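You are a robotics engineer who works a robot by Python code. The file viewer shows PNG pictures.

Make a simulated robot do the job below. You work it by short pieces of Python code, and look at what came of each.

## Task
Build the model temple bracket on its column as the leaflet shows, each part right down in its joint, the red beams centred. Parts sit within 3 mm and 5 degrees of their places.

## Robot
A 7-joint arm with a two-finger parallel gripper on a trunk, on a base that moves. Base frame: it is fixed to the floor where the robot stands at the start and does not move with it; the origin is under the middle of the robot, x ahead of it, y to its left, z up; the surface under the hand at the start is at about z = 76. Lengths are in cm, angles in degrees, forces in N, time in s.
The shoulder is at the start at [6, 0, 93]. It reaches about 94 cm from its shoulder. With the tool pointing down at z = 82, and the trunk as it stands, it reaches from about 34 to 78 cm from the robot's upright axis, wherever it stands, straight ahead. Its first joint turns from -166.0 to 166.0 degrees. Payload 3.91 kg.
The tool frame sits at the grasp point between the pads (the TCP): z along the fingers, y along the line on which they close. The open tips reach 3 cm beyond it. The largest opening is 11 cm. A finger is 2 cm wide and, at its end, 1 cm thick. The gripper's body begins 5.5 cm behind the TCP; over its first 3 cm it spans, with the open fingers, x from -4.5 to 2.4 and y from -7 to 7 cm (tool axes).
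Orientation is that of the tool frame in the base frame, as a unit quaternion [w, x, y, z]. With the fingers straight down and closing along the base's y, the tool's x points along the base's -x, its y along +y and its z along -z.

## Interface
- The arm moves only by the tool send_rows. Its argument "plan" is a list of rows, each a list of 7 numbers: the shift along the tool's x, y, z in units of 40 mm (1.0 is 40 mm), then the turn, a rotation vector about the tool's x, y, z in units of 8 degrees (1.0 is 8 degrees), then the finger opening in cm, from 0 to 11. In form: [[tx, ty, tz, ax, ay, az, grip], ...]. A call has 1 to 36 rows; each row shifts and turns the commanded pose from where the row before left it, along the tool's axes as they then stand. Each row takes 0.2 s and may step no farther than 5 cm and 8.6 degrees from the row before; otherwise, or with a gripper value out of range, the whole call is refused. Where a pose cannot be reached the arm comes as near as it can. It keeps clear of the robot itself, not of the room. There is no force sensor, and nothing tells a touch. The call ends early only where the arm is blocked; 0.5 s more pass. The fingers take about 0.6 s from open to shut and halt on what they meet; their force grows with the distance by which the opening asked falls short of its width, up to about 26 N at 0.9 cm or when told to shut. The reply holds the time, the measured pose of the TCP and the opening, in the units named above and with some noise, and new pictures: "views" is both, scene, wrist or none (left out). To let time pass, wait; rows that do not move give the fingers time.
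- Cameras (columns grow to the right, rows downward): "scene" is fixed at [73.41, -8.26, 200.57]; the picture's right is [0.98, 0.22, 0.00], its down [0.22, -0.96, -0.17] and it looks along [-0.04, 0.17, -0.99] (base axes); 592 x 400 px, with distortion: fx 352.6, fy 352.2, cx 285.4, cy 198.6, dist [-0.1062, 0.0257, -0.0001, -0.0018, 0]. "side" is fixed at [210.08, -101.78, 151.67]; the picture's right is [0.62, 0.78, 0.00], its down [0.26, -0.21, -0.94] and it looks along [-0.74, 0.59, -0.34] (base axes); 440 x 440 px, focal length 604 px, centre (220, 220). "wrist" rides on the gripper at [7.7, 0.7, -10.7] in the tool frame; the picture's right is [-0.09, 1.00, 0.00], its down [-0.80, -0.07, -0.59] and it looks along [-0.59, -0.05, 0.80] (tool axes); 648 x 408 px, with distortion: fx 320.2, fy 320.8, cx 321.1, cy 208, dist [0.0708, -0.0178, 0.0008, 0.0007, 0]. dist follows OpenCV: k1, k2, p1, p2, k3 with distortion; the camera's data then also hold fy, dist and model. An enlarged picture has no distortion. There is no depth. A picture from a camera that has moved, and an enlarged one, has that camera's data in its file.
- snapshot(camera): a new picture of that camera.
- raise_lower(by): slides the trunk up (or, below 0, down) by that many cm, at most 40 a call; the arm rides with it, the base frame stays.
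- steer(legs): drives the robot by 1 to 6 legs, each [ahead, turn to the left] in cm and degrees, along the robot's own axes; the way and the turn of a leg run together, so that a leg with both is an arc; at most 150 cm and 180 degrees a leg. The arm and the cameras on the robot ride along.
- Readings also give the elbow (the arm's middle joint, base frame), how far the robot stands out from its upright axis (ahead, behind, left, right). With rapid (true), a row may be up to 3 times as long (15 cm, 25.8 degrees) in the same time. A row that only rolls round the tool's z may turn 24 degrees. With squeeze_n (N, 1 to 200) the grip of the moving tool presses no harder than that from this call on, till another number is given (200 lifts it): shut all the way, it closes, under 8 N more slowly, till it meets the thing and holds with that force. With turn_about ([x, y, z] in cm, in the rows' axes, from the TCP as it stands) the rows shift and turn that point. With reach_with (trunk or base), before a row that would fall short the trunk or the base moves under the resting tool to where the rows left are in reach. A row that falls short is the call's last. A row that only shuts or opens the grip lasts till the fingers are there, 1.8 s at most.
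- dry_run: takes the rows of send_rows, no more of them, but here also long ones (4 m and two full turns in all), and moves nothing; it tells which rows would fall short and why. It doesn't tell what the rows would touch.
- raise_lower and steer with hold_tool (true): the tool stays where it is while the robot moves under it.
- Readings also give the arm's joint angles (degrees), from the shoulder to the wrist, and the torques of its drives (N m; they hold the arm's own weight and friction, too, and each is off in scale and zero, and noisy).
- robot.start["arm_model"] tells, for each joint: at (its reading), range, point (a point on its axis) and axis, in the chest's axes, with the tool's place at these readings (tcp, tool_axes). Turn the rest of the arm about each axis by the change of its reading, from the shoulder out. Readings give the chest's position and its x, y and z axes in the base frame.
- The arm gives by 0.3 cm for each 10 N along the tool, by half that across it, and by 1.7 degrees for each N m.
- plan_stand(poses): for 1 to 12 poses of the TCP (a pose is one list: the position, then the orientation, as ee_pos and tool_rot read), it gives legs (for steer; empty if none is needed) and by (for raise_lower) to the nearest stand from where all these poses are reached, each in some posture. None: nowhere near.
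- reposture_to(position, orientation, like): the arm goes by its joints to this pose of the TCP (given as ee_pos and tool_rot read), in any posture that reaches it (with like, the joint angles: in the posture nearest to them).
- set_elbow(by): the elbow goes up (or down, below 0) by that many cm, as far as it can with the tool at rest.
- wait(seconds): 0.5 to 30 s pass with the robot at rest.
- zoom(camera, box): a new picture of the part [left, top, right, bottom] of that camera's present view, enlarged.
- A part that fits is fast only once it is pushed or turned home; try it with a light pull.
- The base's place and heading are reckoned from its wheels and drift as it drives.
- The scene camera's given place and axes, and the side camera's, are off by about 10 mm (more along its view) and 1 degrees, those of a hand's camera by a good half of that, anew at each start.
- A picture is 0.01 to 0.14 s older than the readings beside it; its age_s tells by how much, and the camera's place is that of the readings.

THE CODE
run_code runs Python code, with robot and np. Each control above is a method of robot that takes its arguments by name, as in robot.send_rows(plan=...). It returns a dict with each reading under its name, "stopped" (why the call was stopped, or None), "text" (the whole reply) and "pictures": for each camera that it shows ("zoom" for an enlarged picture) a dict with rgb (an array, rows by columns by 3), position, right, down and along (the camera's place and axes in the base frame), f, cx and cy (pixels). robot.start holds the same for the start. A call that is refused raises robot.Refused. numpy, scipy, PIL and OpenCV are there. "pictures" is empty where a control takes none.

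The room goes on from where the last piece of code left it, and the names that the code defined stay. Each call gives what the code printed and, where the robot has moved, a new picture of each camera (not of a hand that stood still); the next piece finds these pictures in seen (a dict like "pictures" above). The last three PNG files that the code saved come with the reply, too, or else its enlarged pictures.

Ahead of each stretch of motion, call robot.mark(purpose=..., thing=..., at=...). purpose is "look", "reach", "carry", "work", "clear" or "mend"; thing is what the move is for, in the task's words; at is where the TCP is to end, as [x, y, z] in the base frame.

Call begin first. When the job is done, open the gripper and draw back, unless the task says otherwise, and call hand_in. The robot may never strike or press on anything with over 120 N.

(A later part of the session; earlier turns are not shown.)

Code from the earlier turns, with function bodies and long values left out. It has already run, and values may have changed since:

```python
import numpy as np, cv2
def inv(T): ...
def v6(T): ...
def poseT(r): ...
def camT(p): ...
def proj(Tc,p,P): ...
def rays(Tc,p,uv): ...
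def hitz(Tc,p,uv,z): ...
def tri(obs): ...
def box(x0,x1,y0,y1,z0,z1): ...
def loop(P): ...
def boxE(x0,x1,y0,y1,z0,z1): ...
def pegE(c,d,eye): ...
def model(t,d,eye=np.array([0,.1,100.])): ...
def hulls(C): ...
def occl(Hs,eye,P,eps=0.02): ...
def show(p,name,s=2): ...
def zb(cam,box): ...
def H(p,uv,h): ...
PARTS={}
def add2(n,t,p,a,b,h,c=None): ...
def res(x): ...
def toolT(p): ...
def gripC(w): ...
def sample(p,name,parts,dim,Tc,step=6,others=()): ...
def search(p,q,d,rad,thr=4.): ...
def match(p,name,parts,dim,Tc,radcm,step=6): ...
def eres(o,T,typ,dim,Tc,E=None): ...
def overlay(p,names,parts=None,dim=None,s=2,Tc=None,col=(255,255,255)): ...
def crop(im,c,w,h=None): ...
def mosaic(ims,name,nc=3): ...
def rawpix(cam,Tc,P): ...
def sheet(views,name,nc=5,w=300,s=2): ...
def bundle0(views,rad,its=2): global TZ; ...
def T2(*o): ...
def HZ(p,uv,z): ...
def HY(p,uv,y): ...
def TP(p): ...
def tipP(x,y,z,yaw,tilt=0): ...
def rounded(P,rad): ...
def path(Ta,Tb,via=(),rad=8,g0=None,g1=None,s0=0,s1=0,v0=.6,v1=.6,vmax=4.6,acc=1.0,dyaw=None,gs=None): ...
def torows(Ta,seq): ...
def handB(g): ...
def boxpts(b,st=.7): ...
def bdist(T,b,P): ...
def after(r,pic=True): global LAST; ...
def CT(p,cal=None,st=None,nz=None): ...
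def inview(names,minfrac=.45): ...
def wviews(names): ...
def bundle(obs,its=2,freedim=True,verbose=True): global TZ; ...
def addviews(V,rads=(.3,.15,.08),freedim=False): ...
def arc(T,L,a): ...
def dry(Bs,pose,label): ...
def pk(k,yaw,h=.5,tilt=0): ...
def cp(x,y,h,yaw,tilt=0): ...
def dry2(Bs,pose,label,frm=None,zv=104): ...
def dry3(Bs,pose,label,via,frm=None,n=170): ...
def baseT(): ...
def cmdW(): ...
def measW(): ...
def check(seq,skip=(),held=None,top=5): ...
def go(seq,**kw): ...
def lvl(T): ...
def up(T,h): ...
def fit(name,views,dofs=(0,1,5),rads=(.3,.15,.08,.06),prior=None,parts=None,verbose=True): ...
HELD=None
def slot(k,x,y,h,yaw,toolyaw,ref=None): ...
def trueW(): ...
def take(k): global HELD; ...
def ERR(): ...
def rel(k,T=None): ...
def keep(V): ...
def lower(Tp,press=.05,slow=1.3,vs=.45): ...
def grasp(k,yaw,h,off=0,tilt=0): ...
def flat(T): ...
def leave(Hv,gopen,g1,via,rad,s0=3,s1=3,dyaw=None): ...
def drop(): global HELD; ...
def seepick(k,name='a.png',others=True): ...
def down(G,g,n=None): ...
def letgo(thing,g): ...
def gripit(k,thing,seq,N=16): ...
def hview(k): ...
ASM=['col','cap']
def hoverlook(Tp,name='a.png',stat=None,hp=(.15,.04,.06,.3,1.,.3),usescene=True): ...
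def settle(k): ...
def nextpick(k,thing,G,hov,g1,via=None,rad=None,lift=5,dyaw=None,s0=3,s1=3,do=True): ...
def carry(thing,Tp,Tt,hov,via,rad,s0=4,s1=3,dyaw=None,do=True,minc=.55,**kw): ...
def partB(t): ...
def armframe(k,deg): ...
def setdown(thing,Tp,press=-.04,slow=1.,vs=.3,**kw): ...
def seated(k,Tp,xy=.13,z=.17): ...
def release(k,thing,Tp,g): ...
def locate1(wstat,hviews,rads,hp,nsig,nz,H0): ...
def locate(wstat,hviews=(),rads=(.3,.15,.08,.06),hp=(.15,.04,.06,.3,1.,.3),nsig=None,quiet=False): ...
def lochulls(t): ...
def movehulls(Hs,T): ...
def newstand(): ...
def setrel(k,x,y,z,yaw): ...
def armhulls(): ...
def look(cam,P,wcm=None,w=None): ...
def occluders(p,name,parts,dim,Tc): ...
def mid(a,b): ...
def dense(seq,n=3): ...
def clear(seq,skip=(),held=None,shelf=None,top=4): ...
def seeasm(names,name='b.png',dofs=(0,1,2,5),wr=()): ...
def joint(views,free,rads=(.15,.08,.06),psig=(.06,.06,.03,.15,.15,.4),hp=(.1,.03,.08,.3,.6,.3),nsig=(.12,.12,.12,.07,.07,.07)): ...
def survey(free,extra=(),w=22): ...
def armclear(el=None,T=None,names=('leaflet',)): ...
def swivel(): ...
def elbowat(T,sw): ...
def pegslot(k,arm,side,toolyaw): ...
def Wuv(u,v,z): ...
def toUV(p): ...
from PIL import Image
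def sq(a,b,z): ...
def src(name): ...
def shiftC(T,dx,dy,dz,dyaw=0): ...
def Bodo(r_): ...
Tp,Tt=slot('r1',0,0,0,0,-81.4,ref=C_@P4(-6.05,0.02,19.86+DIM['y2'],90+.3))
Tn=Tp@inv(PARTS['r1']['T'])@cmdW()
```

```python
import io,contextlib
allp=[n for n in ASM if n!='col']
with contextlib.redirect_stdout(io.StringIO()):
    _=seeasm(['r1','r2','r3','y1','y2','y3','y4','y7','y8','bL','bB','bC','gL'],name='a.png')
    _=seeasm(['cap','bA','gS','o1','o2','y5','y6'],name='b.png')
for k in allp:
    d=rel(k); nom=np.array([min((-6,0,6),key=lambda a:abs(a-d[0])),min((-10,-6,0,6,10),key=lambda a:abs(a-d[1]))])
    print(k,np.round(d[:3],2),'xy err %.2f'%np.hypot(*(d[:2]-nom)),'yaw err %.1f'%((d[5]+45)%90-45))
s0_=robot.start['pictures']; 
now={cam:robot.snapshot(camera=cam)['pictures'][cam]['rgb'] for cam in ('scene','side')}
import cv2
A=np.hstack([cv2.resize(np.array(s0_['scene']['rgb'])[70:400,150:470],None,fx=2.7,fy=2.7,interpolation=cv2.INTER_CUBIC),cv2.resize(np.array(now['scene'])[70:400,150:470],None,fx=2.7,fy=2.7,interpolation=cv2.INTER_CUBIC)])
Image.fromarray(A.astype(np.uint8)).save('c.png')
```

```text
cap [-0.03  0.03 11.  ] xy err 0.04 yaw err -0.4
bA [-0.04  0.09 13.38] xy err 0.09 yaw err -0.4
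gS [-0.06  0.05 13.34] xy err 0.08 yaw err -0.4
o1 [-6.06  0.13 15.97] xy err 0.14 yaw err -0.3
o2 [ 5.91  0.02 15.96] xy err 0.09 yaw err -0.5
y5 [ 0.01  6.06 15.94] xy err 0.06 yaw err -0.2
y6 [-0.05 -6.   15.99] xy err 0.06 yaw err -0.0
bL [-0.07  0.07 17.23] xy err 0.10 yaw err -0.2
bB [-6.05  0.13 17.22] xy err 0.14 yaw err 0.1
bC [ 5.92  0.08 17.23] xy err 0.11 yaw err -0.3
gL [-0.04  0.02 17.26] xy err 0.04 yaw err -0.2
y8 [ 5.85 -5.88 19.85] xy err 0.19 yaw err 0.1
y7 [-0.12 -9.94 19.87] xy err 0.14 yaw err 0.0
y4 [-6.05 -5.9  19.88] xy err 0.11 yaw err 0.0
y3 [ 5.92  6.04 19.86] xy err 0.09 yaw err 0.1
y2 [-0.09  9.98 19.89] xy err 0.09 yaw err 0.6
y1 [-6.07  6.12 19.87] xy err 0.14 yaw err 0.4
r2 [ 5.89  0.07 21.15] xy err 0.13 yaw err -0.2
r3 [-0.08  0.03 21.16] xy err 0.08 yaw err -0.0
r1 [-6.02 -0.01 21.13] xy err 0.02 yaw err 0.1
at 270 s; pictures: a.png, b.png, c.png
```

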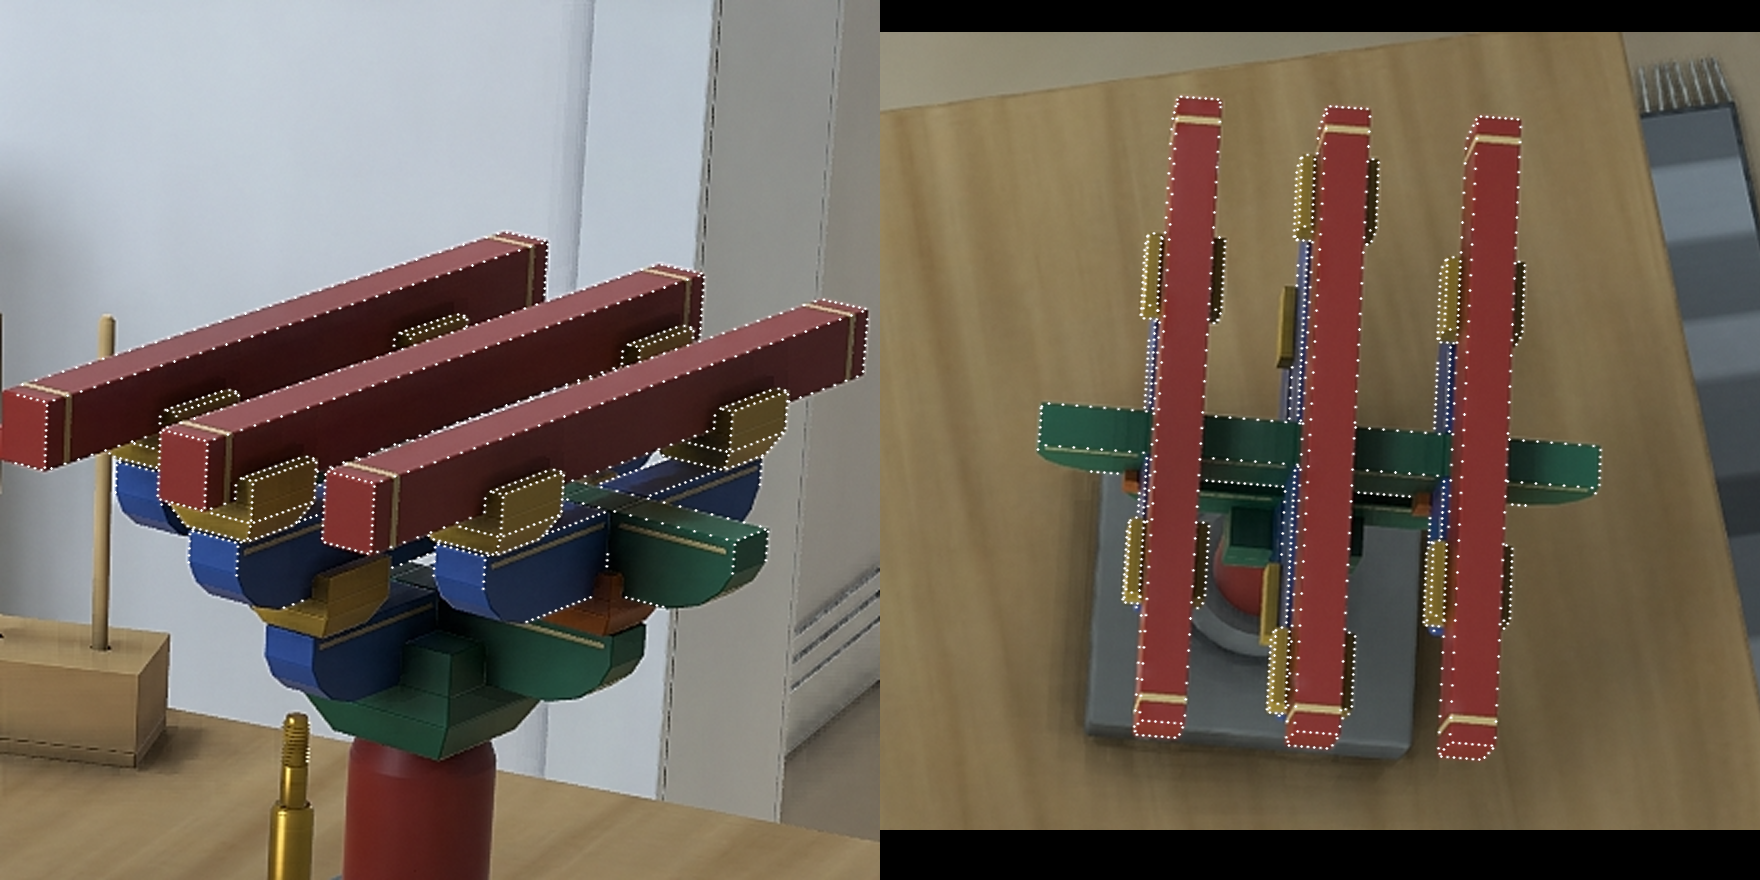

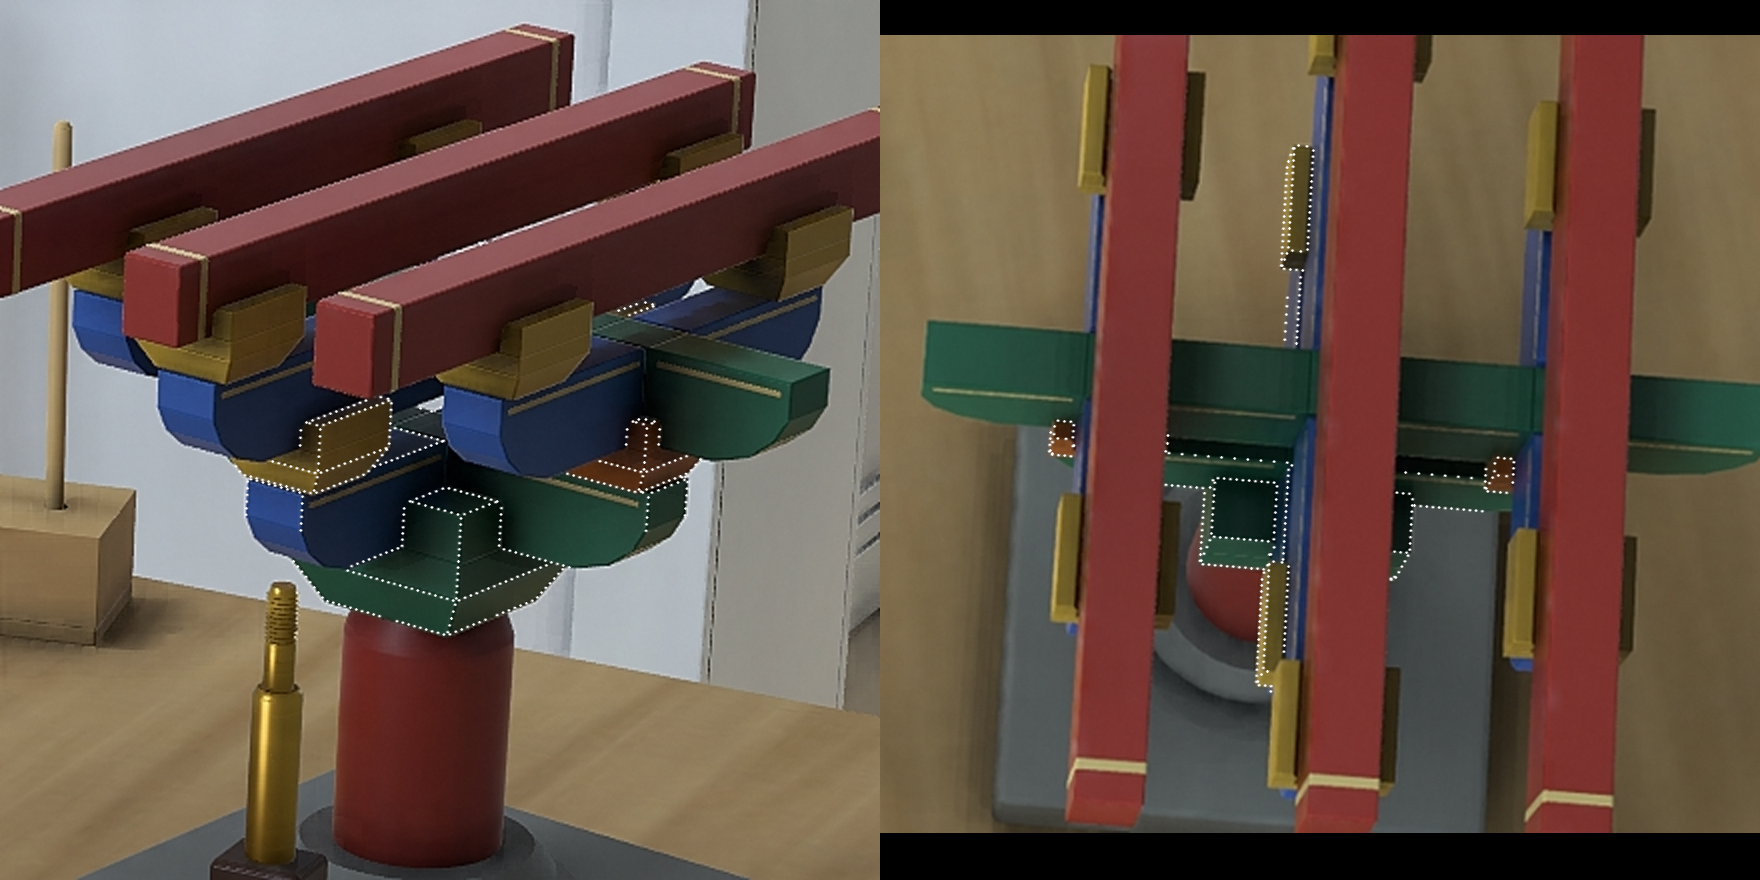

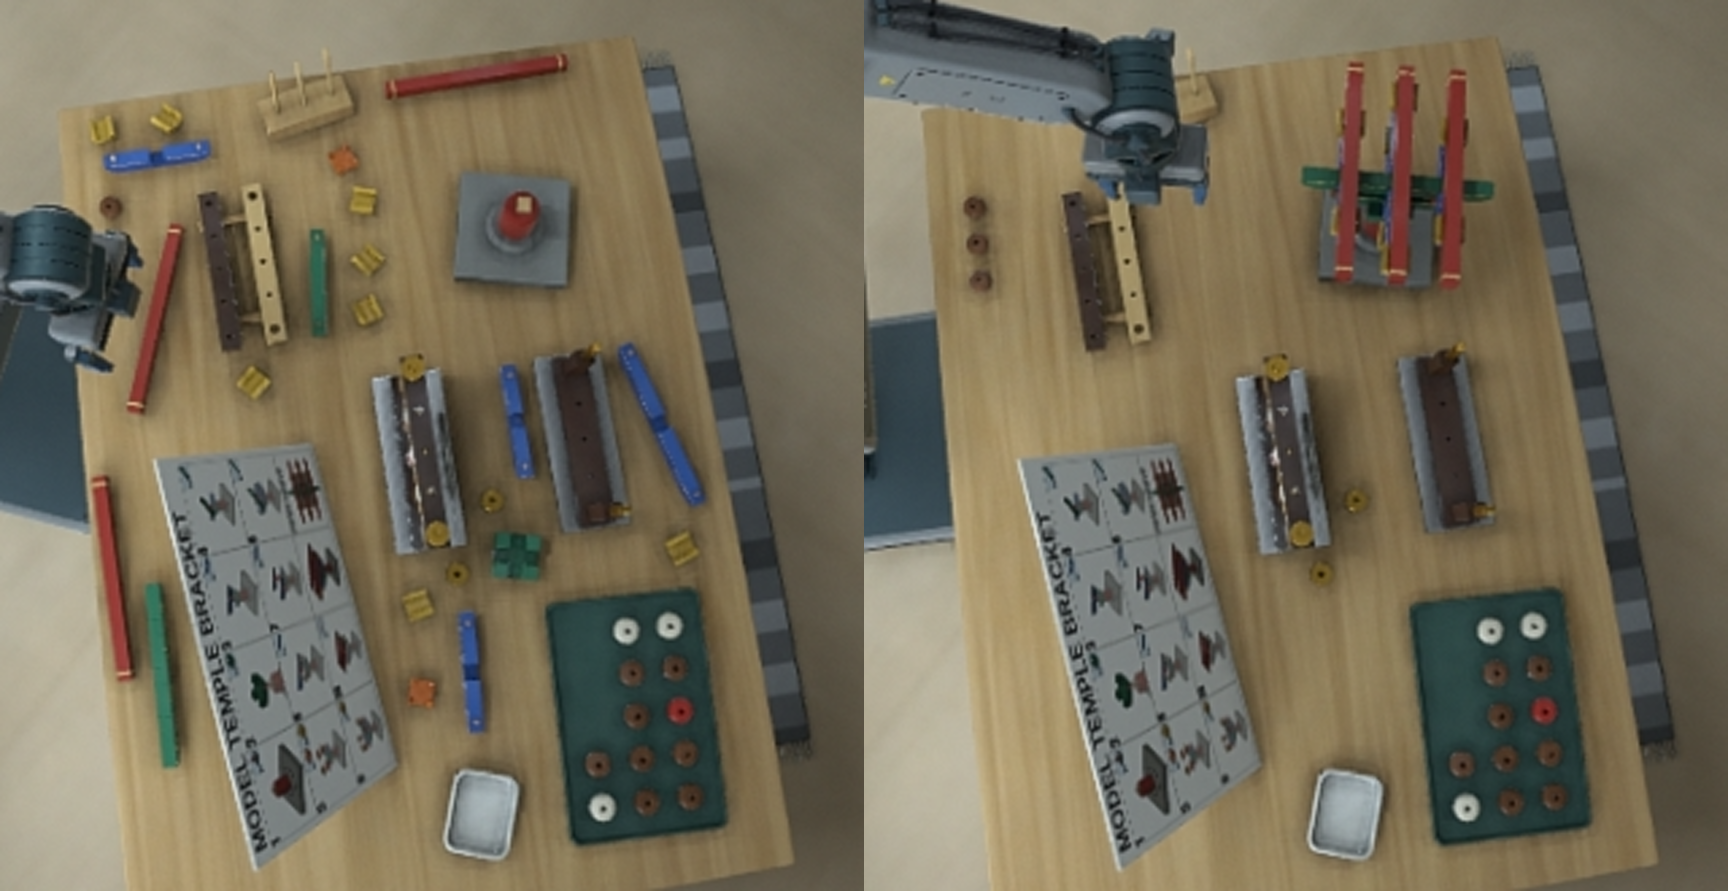

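Request:
hand_in()

```text
Handed in.
```

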